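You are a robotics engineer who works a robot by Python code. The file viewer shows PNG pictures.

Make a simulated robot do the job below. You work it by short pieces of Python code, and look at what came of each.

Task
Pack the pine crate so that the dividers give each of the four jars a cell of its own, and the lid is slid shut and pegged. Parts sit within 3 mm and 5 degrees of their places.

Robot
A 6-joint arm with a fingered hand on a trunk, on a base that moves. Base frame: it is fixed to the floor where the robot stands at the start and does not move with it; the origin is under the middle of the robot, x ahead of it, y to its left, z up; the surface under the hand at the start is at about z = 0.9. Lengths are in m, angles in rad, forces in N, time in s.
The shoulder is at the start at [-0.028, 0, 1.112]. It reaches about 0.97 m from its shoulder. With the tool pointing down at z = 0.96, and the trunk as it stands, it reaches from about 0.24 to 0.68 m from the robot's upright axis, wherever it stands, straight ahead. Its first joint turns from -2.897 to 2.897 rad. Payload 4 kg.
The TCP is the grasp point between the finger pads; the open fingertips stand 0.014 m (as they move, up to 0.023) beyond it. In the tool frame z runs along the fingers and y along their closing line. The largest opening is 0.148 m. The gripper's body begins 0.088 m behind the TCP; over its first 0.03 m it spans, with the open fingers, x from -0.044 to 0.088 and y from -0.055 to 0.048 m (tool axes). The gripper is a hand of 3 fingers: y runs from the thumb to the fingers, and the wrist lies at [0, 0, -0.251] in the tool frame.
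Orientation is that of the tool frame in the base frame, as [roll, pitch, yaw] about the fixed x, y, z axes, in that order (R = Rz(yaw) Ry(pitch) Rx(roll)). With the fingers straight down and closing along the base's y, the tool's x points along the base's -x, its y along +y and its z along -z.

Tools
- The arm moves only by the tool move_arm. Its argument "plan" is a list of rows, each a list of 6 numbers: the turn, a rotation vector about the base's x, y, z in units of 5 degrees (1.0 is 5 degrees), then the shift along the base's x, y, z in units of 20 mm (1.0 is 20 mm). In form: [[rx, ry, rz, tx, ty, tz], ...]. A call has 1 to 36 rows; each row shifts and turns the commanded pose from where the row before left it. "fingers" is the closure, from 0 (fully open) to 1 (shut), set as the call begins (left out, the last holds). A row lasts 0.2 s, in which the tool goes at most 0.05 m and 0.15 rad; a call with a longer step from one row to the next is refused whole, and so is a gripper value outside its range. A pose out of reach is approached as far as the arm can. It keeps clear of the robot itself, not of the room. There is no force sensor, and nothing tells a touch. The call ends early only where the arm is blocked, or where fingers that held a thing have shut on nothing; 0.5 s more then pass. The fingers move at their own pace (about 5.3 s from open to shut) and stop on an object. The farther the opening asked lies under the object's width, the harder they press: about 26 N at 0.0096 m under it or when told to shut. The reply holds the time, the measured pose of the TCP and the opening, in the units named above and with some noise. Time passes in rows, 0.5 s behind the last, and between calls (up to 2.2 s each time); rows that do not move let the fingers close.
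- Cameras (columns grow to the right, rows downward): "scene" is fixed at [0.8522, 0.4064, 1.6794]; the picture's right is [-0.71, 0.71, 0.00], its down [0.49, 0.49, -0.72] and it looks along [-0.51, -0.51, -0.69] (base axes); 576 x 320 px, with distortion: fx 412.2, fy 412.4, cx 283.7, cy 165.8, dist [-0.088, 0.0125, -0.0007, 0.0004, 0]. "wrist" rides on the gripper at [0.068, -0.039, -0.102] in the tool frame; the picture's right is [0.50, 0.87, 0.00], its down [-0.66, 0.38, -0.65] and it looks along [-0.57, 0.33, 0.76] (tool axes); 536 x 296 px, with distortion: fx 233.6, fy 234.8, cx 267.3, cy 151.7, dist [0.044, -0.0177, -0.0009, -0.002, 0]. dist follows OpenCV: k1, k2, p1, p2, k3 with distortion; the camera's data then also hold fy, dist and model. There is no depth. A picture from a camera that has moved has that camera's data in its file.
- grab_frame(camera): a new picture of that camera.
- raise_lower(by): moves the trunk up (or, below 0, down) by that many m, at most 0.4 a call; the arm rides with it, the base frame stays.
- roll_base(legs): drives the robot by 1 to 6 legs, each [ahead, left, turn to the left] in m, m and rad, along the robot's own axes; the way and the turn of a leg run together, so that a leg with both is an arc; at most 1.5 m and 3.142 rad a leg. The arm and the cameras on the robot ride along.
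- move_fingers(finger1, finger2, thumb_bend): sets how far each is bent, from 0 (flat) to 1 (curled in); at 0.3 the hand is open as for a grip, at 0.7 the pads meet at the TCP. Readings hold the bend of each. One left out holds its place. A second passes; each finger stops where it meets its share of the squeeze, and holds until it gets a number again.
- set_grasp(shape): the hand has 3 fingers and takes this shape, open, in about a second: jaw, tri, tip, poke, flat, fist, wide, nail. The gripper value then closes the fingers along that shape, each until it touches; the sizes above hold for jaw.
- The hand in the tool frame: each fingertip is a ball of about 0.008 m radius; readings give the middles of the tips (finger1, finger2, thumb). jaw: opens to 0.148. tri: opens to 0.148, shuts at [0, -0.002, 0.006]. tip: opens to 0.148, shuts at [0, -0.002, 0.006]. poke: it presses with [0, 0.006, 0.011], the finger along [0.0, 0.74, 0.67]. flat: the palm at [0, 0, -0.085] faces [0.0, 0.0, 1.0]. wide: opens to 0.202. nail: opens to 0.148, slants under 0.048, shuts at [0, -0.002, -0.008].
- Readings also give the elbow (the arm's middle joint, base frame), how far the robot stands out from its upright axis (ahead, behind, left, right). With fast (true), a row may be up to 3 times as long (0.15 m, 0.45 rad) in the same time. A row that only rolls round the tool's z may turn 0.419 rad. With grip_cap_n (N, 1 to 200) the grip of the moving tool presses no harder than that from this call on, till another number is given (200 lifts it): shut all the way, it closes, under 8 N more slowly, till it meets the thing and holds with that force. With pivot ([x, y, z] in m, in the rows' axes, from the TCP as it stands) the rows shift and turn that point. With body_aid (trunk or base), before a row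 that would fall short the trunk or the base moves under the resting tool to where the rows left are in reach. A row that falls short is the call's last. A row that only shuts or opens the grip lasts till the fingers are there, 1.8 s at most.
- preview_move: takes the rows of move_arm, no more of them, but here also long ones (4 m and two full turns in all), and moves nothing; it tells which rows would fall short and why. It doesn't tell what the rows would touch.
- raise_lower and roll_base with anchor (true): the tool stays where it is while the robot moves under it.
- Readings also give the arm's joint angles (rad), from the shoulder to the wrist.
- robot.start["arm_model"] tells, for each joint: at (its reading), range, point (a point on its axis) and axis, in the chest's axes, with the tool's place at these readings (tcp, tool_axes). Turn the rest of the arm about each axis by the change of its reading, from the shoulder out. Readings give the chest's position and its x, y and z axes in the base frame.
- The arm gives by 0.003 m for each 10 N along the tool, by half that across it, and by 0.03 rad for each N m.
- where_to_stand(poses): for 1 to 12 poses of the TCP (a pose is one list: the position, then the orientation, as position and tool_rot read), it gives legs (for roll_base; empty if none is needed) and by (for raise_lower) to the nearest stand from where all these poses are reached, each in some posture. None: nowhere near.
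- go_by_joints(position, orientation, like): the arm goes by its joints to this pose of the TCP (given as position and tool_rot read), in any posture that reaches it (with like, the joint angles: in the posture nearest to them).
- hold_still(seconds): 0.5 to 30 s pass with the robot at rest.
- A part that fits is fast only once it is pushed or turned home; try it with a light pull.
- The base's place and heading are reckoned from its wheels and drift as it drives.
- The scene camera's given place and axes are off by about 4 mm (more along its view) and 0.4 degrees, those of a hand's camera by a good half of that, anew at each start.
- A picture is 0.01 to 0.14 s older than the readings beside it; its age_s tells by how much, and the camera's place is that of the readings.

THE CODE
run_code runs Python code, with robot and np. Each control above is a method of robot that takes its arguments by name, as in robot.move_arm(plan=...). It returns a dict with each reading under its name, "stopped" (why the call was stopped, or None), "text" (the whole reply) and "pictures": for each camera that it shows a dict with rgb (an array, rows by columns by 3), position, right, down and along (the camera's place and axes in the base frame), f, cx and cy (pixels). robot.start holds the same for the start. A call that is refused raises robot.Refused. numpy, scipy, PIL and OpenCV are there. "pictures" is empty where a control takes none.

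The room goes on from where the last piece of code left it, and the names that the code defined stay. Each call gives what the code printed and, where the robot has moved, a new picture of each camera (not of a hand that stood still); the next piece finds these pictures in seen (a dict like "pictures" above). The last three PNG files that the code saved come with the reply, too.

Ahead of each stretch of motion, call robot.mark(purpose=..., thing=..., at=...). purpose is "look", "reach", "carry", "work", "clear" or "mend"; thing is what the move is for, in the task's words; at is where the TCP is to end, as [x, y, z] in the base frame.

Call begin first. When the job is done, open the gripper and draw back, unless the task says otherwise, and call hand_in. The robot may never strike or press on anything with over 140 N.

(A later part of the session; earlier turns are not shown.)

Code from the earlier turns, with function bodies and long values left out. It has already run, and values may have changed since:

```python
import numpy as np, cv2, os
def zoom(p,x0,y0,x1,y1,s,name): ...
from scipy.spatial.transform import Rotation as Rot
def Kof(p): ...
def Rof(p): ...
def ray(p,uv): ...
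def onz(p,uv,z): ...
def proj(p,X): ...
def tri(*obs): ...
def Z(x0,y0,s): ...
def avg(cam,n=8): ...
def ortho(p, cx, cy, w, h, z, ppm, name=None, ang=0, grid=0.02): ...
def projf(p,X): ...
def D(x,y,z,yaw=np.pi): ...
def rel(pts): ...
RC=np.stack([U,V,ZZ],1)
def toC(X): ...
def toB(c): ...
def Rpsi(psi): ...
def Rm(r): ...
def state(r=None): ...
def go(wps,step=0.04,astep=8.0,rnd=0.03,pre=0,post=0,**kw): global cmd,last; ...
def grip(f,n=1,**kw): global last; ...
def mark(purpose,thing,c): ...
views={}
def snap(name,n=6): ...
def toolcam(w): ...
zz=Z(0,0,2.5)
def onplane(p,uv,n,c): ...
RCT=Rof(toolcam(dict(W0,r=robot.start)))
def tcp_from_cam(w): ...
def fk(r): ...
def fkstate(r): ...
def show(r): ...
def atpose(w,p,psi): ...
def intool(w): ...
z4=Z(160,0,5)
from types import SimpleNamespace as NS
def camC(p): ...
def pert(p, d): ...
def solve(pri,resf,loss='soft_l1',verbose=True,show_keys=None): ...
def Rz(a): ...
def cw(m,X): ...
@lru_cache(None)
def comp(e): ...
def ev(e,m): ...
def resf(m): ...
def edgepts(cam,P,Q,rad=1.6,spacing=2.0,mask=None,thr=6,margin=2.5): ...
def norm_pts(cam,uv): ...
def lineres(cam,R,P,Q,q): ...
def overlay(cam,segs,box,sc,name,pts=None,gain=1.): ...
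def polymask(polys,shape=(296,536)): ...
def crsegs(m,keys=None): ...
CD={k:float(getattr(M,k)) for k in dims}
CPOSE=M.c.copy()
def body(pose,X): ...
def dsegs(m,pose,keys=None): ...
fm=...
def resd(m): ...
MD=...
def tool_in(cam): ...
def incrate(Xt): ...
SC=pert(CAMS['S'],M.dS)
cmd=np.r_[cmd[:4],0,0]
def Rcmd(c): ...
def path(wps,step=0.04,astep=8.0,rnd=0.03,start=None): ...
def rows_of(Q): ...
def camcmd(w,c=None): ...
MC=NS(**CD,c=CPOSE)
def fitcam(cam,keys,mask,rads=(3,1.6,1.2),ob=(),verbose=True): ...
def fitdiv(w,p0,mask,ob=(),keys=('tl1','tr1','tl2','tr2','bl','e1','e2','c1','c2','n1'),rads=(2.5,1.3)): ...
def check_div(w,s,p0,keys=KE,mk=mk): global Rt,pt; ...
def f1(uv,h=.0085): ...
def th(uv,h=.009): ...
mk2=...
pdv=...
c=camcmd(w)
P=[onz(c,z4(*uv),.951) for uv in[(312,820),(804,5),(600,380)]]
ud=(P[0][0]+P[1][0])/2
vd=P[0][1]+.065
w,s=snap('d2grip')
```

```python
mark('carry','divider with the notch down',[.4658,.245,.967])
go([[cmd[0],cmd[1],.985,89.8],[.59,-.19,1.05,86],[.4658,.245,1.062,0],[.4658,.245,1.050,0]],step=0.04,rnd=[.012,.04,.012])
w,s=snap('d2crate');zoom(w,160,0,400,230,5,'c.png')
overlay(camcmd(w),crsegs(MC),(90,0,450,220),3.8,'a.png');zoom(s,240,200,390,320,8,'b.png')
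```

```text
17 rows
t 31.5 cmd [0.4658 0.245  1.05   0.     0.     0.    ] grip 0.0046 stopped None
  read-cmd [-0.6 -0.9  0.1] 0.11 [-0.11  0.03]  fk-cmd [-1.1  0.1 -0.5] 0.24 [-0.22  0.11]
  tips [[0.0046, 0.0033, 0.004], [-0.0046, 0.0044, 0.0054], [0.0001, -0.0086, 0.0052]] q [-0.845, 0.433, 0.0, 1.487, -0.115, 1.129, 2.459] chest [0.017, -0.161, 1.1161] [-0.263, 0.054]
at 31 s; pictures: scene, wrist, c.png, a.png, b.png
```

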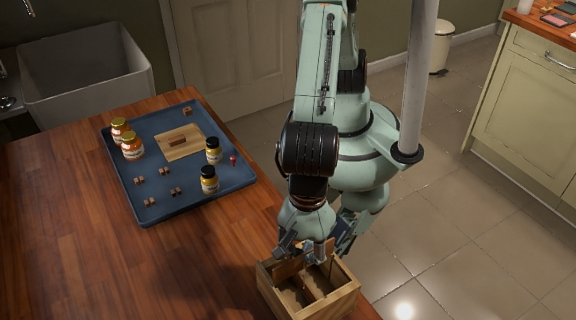

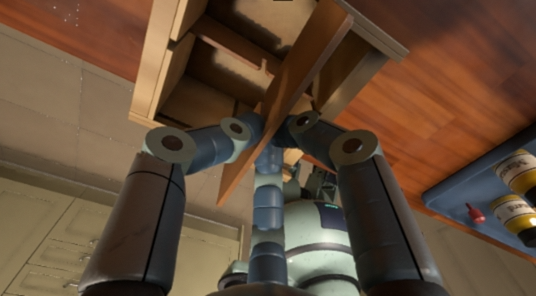

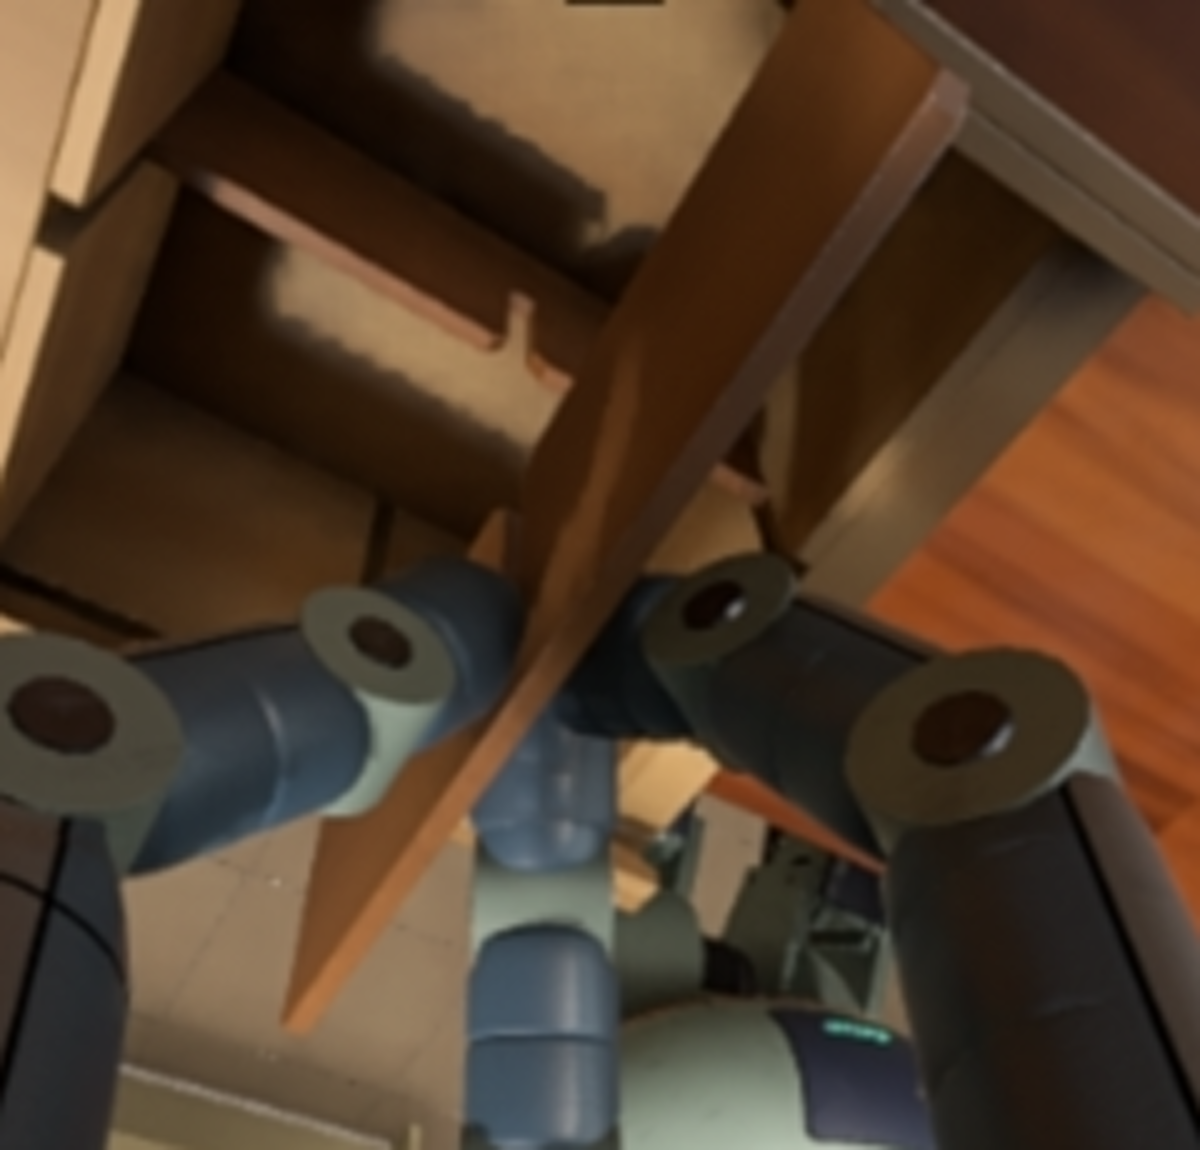

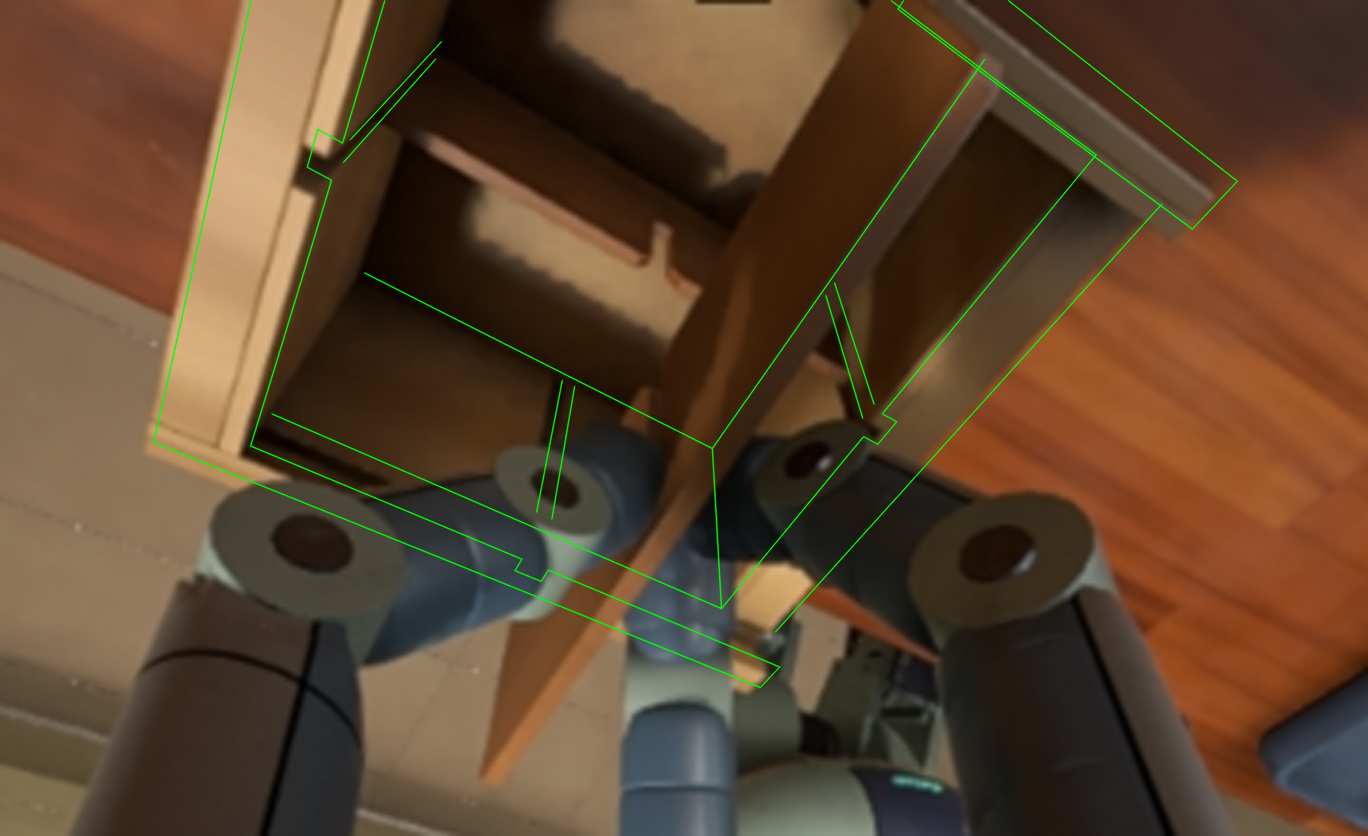

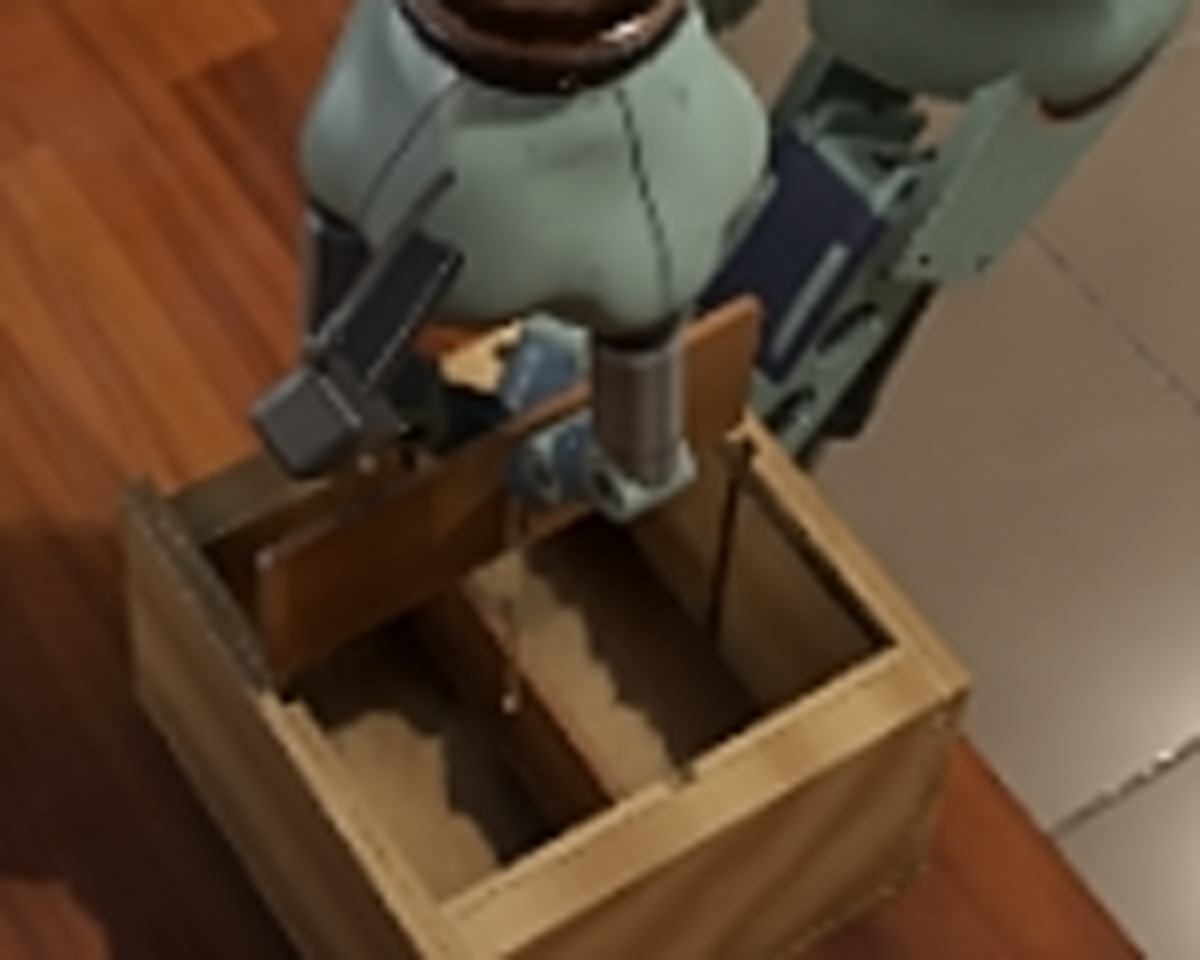

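```python
def initcam(cam,ob):
    f=lambda m:(projf(pert(cam,m.d),cw(MC,[ev(e,MC) for e,_ in ob]))-np.array([u for _,u in ob])).ravel()/.6
    m,_=solve({'d':(np.zeros(6),np.array([.003]*3+[.005]*3))},f,verbose=False);return pert(cam,m.d)
z6=Z(90,0,3.8)
c0=initcam(camcmd(w),[('A,-B,0',z6(1213,196)),('a,-B,0',z6(1170,242)),('-A,B,0',z6(146,452)),('-a,b,0',z6(241,456)),('st,b,0',z6(329,158))])
mk3=polymask([[(80,296),(140,130),(170,124),(215,120),(232,113),(252,106),(316,-2),(338,-2),(358,20),(292,112),(305,108),(320,112),(380,128),(450,296),(345,296),(335,172),(300,148),(285,148),(285,296)]])
KE2=['nearO','farO','backO','farI1','nearI2','backI1','backI2','frontO','frontI2','endF','bS1','bS2','bS3','flN']
cam,pts=fitcam(c0,KE2,mk3,rads=(2,1.3));pt,Rt=tool_in(cam);print(pt,Rot.from_matrix(Rt@(RC.T@Rcmd(cmd)).T).as_rotvec())
MD1=MD
MD=NS(L=CD['a']+CD['sd']-.0007,Hd=MD1.Hd,t=MD1.t,ch=MD1.ch,n=0.,nw=0.)
fm1=fm
fm=fm1|polymask([[(250,80),(275,80),(262,118),(245,118)]])
DK=('tl1','tr1','tl2','tr2','bl','e1','e2','c1','c2')
p0=np.array([.001,-.0012,-.0045,0,0,0])
pg,pp=fitdiv(views['d2grip'][0],p0,fm,ob=[('L-ch,0,0',z4(948,110)),('-L+ch,0,0',z4(294,1035))],keys=DK,rads=(3,2,1.3))
pdv,pp=fitdiv(w,pg,fm,ob=[('L-ch,0,0',z4(945,106)),('-L+ch,0,0',z4(294,1032))],keys=DK,rads=(2,1.3))
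def rep(cam,p,pts,s):
    global pt,Rt
    pt,Rt=tool_in(cam)
    print('tool',pt,'divider corners in crate (mm), v from slot\n',((incrate(body(p,[[MD.L,0,MD.Hd],[-MD.L,0,MD.Hd],[MD.L,0,0],[-MD.L,0,0]]))-[0,CD['vs'],0])*1e3).round(1))
    ds=[(P@Rt.T+pt,Q@Rt.T+pt,(0,255,255)) for P,Q in dsegs(MD,p)]
    d1=[(*cw(MC,[[0,-.059,-CD['H']+MD.Hd],[0,.059,-CD['H']+MD.Hd]]),(255,255,0))]
    overlay(cam,crsegs(MC)+ds+d1,(90,0,450,220),3.8,'a.png',pts);overlay(dict(SC,rgb=s['rgb']),ds+d1,(250,220,370,320),10,'b.png')
rep(cam,pdv,np.r_[pts,pp],s)
```

```text
d [ 0.0004 -0.0009 -0.0009  0.0029  0.0036 -0.0012] +- [0.0002 0.0003 0.0001 0.0016 0.001  0.0007]
rms 0.5520122480151646 n 374
[0.4693 0.2434 1.0495] [ 0.0025  0.0026 -0.0017]
p [ 0.0016 -0.0005 -0.002   0.0189 -0.0517  0.0148] +- [0.0001 0.0001 0.0002 0.0016 0.0038 0.0014]
rms 1.0542062799601262 n 261
p [ 0.0016 -0.0005 -0.0012  0.0169 -0.0561  0.0127] +- [0.0001 0.0002 0.0005 0.0023 0.0067 0.0025]
rms 1.2129853765121366 n 267
tool [0.4693 0.2434 1.0495] divider corners in crate (mm), v from slot
 [[ 68.9  -1.8   3.9]
 [-64.7   0.   11.8]
 [ 71.8  -2.8  53.4]
 [-61.8  -0.9  61.3]]
at 31 s; pictures: a.png, b.png
```

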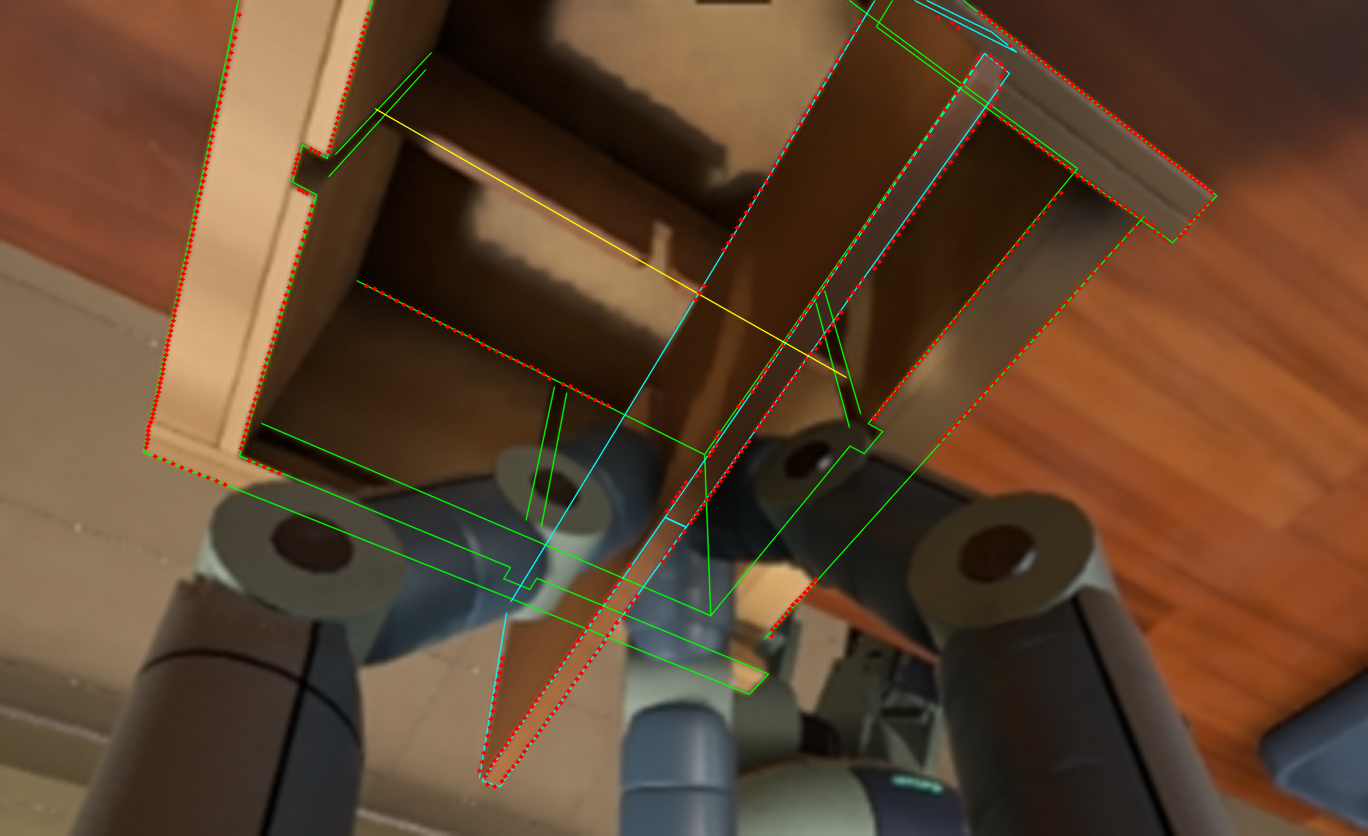

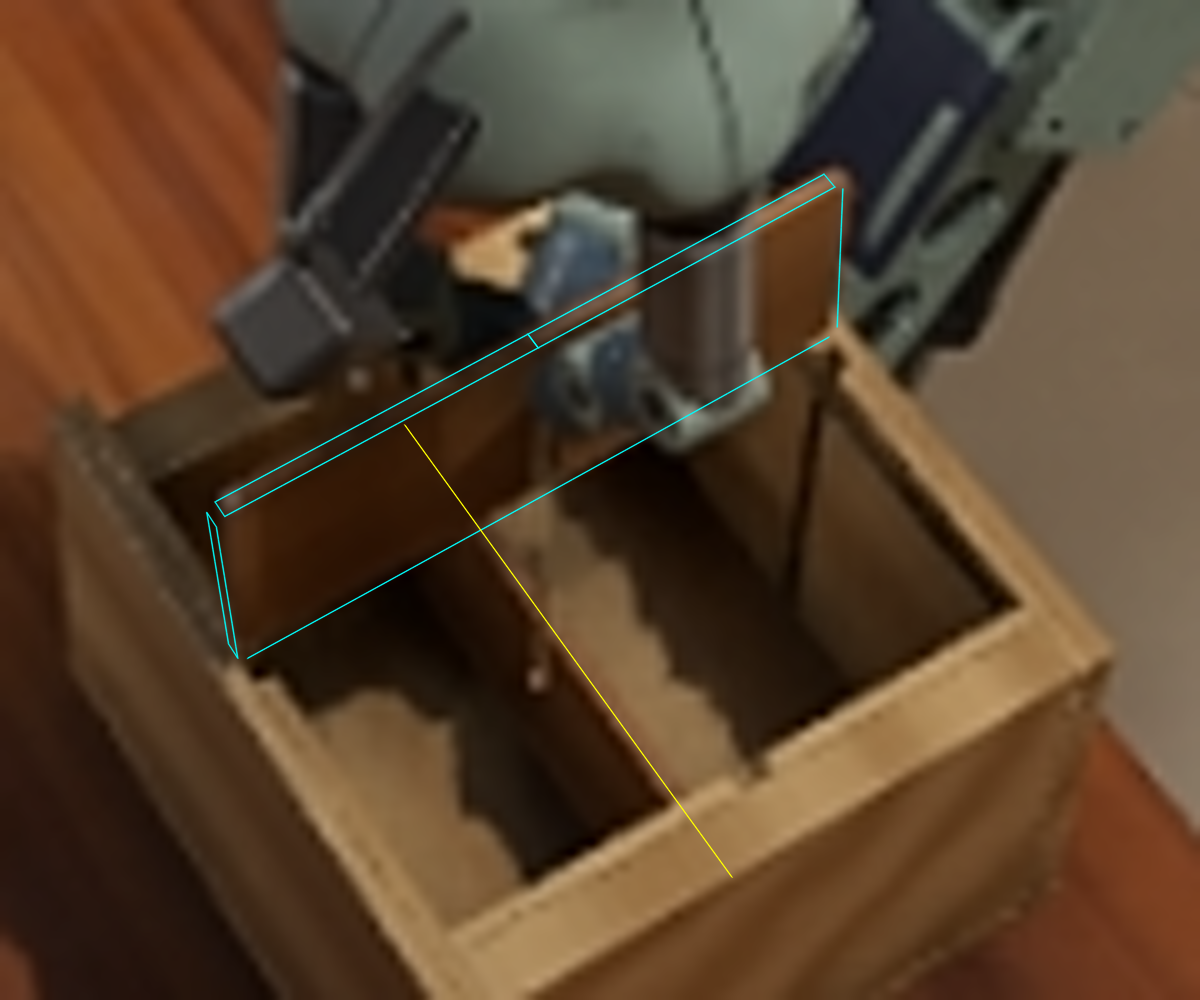

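```python
def initdiv(w,p0,ob):
    cam=intool(w);f=lambda m:(projf(cam,body(m.p,[ev(e,MD) for e,_ in ob]))-np.array([u for _,u in ob])).ravel()/.4
    return solve({'p':(p0,np.array([.003]*3+[.01]*3))},f,verbose=False)[0].p
DK=('tl1','tr1','tl2','tr2','bl','e1','e2')
ob=[('L-ch,0,0',z4(948,110)),('-L+ch,0,0',z4(294,1035)),('L,t,ch',z4(978,92))]
pg=initdiv(views['d2grip'][0],p0,ob);print(pg)
pg,pp=fitdiv(views['d2grip'][0],pg,fm,ob=ob,keys=DK,rads=(2,1.3))
overlay(intool(views['d2grip'][0]),dsegs(MD,pg),(200,0,380,220),5,'c.png',pp)
pdv,pp=fitdiv(w,pg,fm,ob=[('L-ch,0,0',z4(945,106)),('-L+ch,0,0',z4(294,1032))],keys=DK,rads=(1.5,1.2))
rep(cam,pdv,np.r_[pts,pp],s)
```

```text
[-0.0002 -0.0014 -0.0042 -0.0003 -0.0008 -0.0063]
p [-0.     -0.0013 -0.004   0.0099 -0.0106 -0.0003] +- [0.0001 0.0001 0.0004 0.002  0.0038 0.0015]
rms 0.480610243974732 n 263
p [-0.0002 -0.0011 -0.0026  0.0104 -0.0118 -0.0027] +- [0.0001 0.0001 0.0003 0.0018 0.0034 0.0013]
rms 0.49714399283979244 n 263
tool [0.4693 0.2434 1.0495] divider corners in crate (mm), v from slot
 [[ 69.4  -0.7   8.2]
 [-64.4  -0.8  10.1]
 [ 70.1  -1.3  57.7]
 [-63.7  -1.4  59.7]]
at 31 s; pictures: c.png, a.png, b.png
```

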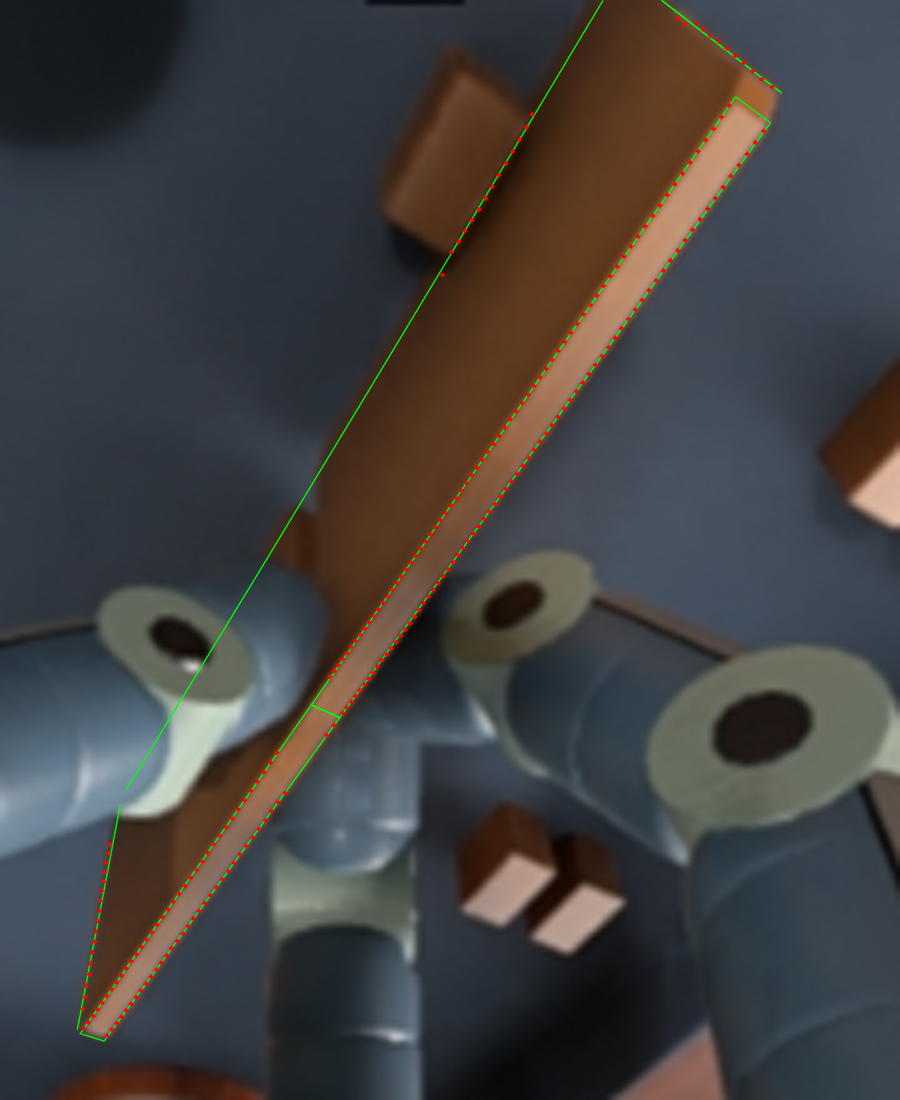

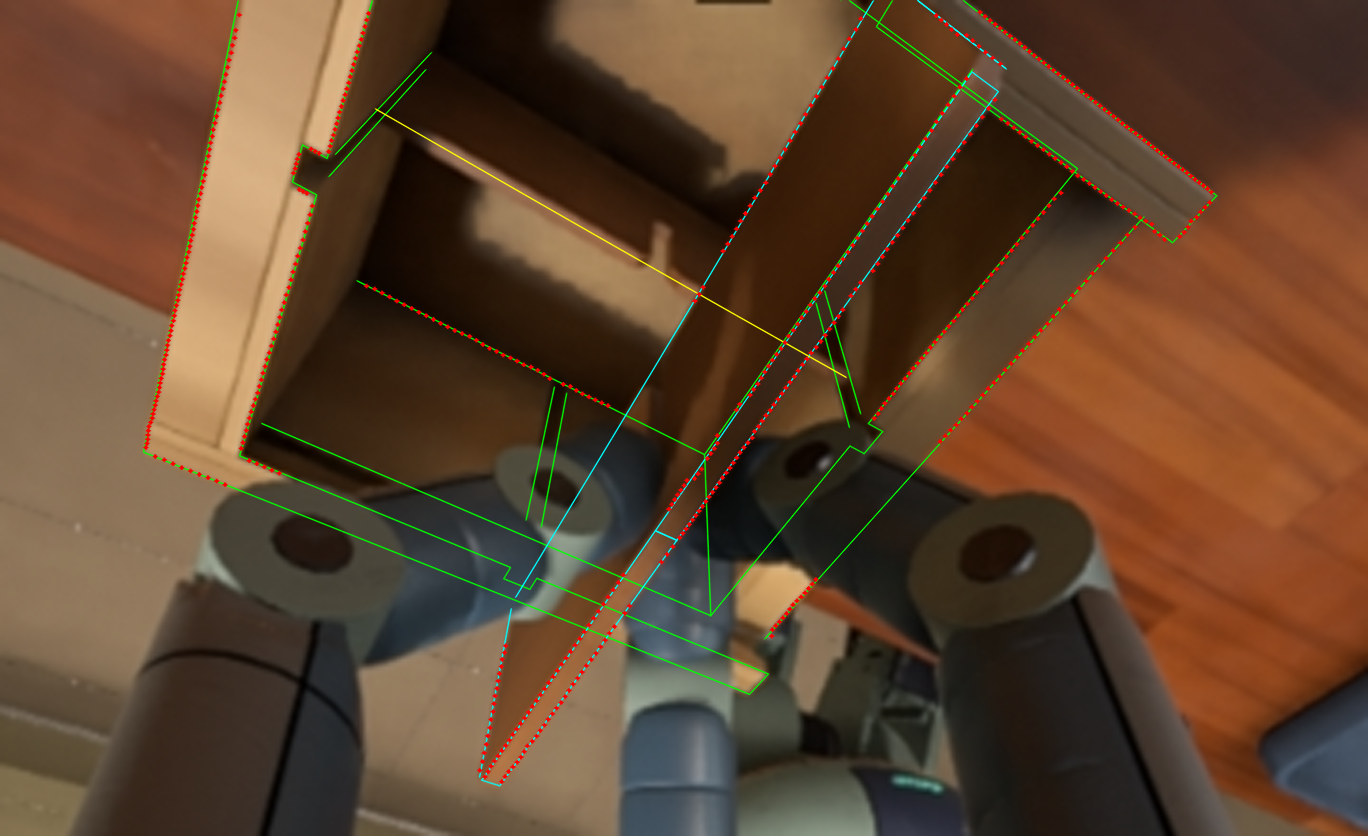

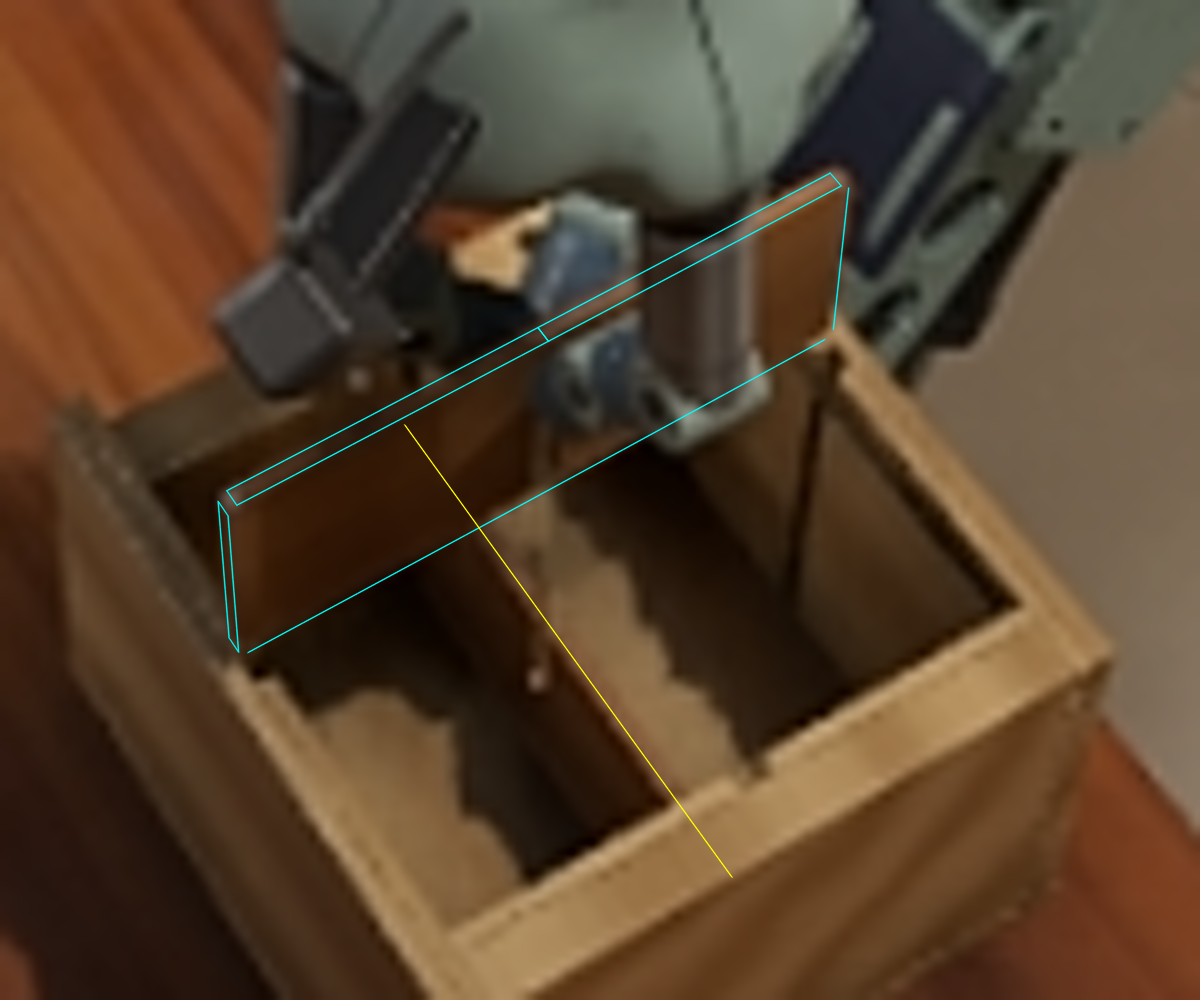

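```python
dcam=np.r_[cam['position']-camcmd(w)['position'],Rot.from_matrix(Rof(cam).T@Rof(camcmd(w))).as_rotvec()]
go([[.4632,.2462,1.044,0,-.5,-.5],[.4632,.2462,1.033,0,-.5,-.5]],step=0.007,rnd=.002)
w,s=snap('d2mouth')
def chk2(keys=KE2):
    global cam,pdv,dcam
    cam,pts=fitcam(pert(camcmd(w),dcam),keys,mk3,rads=(3,2,1.3))
    dcam=np.r_[cam['position']-camcmd(w)['position'],Rot.from_matrix(Rof(cam).T@Rof(camcmd(w))).as_rotvec()]
    pdv,pp=fitdiv(w,pdv,fm,keys=DK+('c2',),rads=(1.5,1.2));rep(cam,pdv,np.r_[pts,pp],s)
chk2()
```

```text
6 rows
t 33.1 cmd [ 0.4632  0.2462  1.033   0.     -0.5    -0.5   ] grip 0.0045 stopped None
  read-cmd [ 1.3 -1.9  2.9] 0.11 [ 0.75 -0.38]  fk-cmd [ 0.9 -0.7  0.7] 0.23 [ 0.81 -0.38]
  tips [[0.0046, 0.0033, 0.004], [-0.0046, 0.0044, 0.0054], [0.0001, -0.0086, 0.0052]] q [-0.852, 0.445, 0.0, 1.517, -0.14, 1.084, 2.482] chest [0.0169, -0.1611, 1.1161] [-0.263, 0.054]
d [ 0.0002 -0.0009  0.0012  0.     -0.0074 -0.0002] +- [0.0002 0.0003 0.0001 0.0014 0.0009 0.0007]
rms 0.5909727970717505 n 390
p [-0.0017 -0.0007 -0.002   0.0171  0.0622 -0.0003] +- [0.0001 0.0002 0.0004 0.0022 0.0059 0.0022]
rms 0.7027931678818629 n 242
tool [0.4676 0.2437 1.0332] divider corners in crate (mm), v from slot
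 [[ 70.5  -1.1  -2.6]
 [-62.9  -0.8 -12.7]
 [ 66.8  -1.6  46.8]
 [-66.6  -1.3  36.7]]
at 33 s; pictures: scene, wrist, a.png, b.png
```

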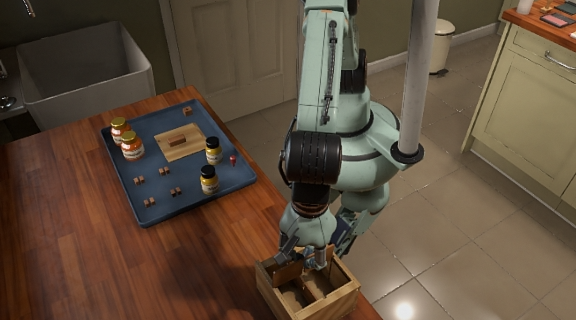

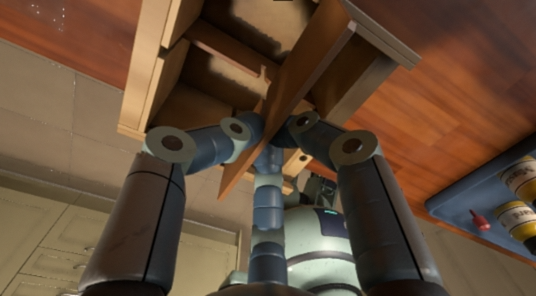

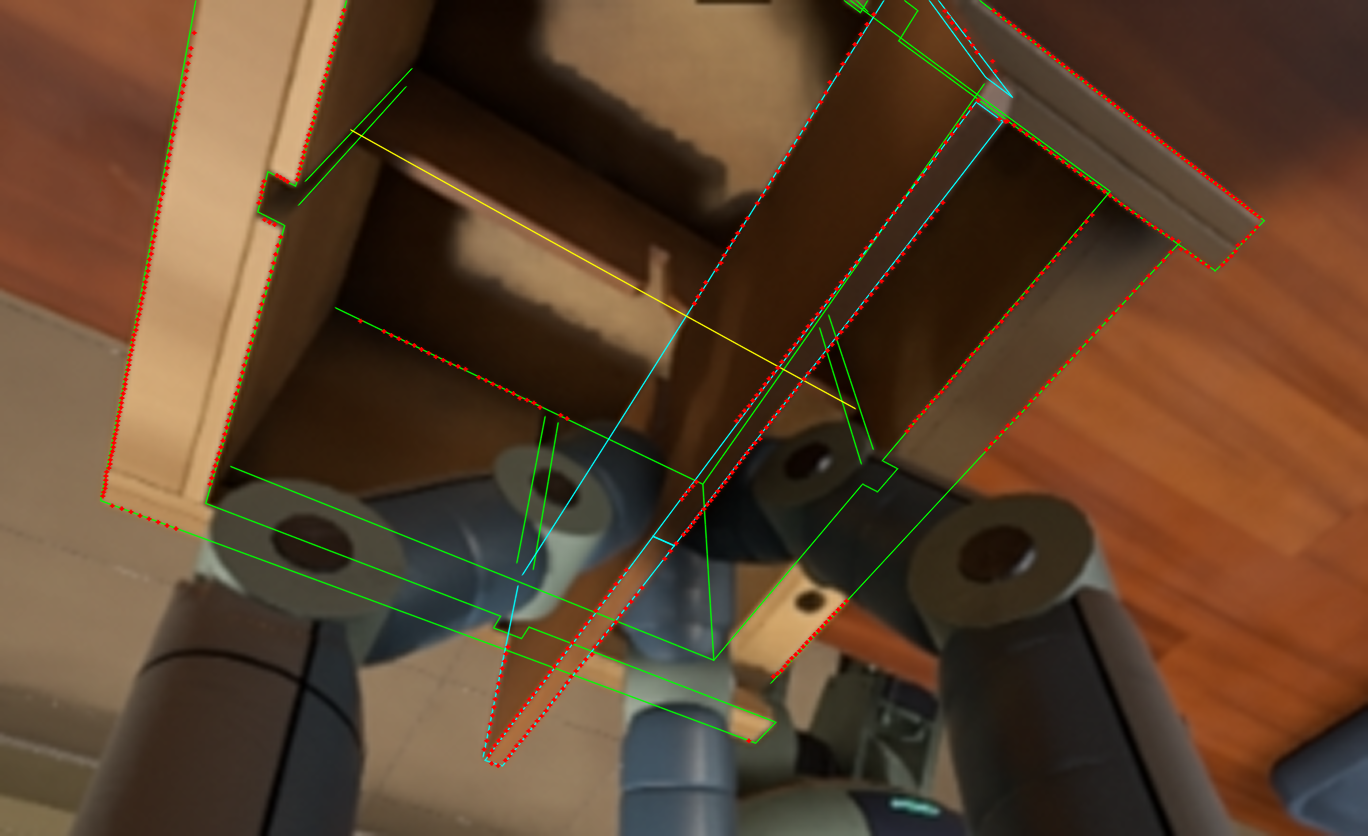

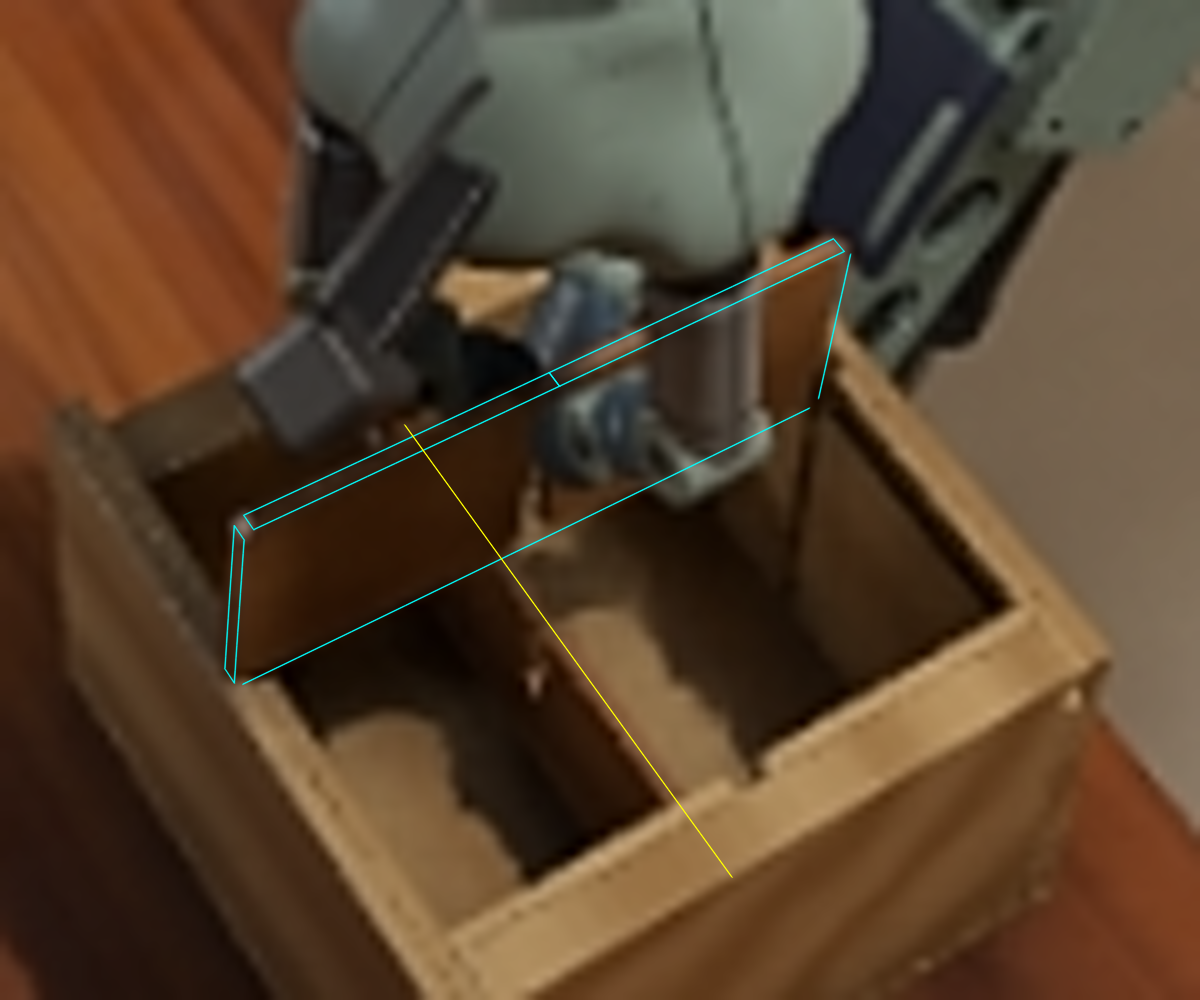

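```python
SK=['nearO','farO','backO','nearI2','farI1','farI2','backI1','backI2','frontO','frontI2']
def scene_crate(s,mask=None,keys=SK,c0=None,verbose=True):
    cam=dict(SC,rgb=s['rgb']);c=(MC.c if c0 is None else c0).copy()
    for rad in(1.8,1.2):
        ED=[]
        for e in keys:
            p=edgepts(cam,*crsegs(NS(**CD,c=c),[e])[0],mask=mask,rad=rad)
            if len(p):ED.append((e,p,norm_pts(cam,p)))
        R=Rof(cam);mkc=lambda x:np.array([x[0],x[1],CPOSE[2],x[2]])
        f=lambda m:np.concatenate([lineres(cam,R,*crsegs(NS(**CD,c=mkc(m.x)),[e])[0],q)/.2/max(1,np.sqrt(len(q)/8)) for e,p,q in ED])
        m,_=solve({'x':(c[[0,1,3]],np.array([.005,.005,.05]))},f,verbose=False,loss='cauchy');c=mkc(m.x)
    if verbose:print('crate moved mm',((c-CPOSE)[:2]*1e3).round(2),'deg',np.degrees(c[3]-CPOSE[3]).round(2))
    return c
sm=polymask([[(272,200),(336,200),(336,258),(300,278),(272,289)]],(320,576))
for nm in['d1hover','d2hover','d2crate','d2mouth']: print(nm,end=' ');cc=scene_crate(views[nm][1],sm)
MC.c=cc
def joint(w,s,cam,p,keys,mask,sedges,smask,ob=()):
    sc=dict(SC,rgb=s['rgb']);Rs=Rof(sc);d=np.zeros(6);tc=intool(w);p0=p.copy()
    for rad in(2,1.2):
        c=pert(cam,d);pt,Rt=tool_in(c);E1=[];E2=[];E3=[]
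        for e in keys:
            P,Q=crsegs(MC,[e])[0];x=edgepts(c,P,Q,mask=mask,rad=rad)
            if len(x):E1.append((P,Q,x,norm_pts(c,x)))
        for e in DK+('c2',):
            x=edgepts(tc,*dsegs(MD,p,[e])[0],mask=fm,rad=min(rad,1.5),margin=1.5)
            if len(x):E2.append((e,x,norm_pts(tc,x)))
        for a,b in sedges:
            X=body(p,[ev(a,MD),ev(b,MD)])@Rt.T+pt;x=edgepts(sc,X[0],X[1],mask=smask,rad=1.2,spacing=1,margin=1.5,thr=4)
            if len(x):E3.append((np.array([ev(a,MD),ev(b,MD)]),x,norm_pts(sc,x)))
        def f(m):
            c=pert(cam,m.d);R=Rof(c);pt,Rt=tool_in(c);wt=lambda q:.25*max(1,np.sqrt(len(q)/8))
            return np.concatenate([lineres(c,R,P,Q,q)/wt(q) for P,Q,x,q in E1]+[lineres(tc,RCT,*dsegs(MD,m.p,[e])[0],q)/wt(q) for e,x,q in E2]+[lineres(sc,Rs,*(body(m.p,X)@Rt.T+pt),q)/wt(q) for X,x,q in E3]+[(projf(tc,body(m.p,ev(e,MD)))[0]-uv)/.4 for e,uv in ob])
        m,_=solve({'d':(np.zeros(6),np.array([.002]*3+[.003]*3)),'p':(p0,np.array([.002]*3+[.03]*3))},f,loss='cauchy',verbose=rad<2);d=m.d;p=m.p
    return pert(cam,d),p,np.concatenate([e[2] for e in E1]+[e[1] for e in E2])
SE=[('L-ch,t,0','-L+ch,t,0'),('L-ch,-t,Hd','.006,-t,Hd'),('-L,-t,ch','-L,-t,.03'),('L,t,ch','L,t,Hd-ch')]
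sm2=polymask([[(272,200),(328,200),(328,272),(300,272),(300,264),(272,266)]],(320,576))
cam['position']=cam['position']+np.r_[(MC.c-CPOSE)[:2],0]
cam,pdv,pts=joint(w,s,cam,pdv,KE2,mk3,SE,sm2)
def incrate(Xt): return ((np.array(Xt)@Rt.T+pt)-MC.c[:3])@Rz(MC.c[3])
rep(cam,pdv,pts,s)
overlay(dict(SC,rgb=s['rgb']),[],(255,255,305,305),20,'c.png',gain=1.6)
```

```text
d1hover crate moved mm [0.12 0.01] deg -0.02
d2hover crate moved mm [-0.27 -0.12] deg -0.05
d2crate crate moved mm [-0.34 -0.1 ] deg -0.07
d2mouth crate moved mm [ 0.3  -0.19] deg -0.04
d [ 0.0001 -0.0002  0.      0.0008  0.0002 -0.0007] +- [0.0001 0.0002 0.0001 0.0012 0.0008 0.0006]
p [-0.0019 -0.0011 -0.003   0.0121  0.0806 -0.0069] +- [0.0001 0.0001 0.0003 0.0018 0.0042 0.0016]
rms 0.5660143887365015 n 691
tool [0.4679 0.2434 1.0332] divider corners in crate (mm), v from slot
 [[ 71.2  -0.4  -0.2]
 [-62.   -1.  -12.8]
 [ 66.5  -0.8  49.1]
 [-66.7  -1.4  36.6]]
at 33 s; pictures: a.png, b.png, c.png
```

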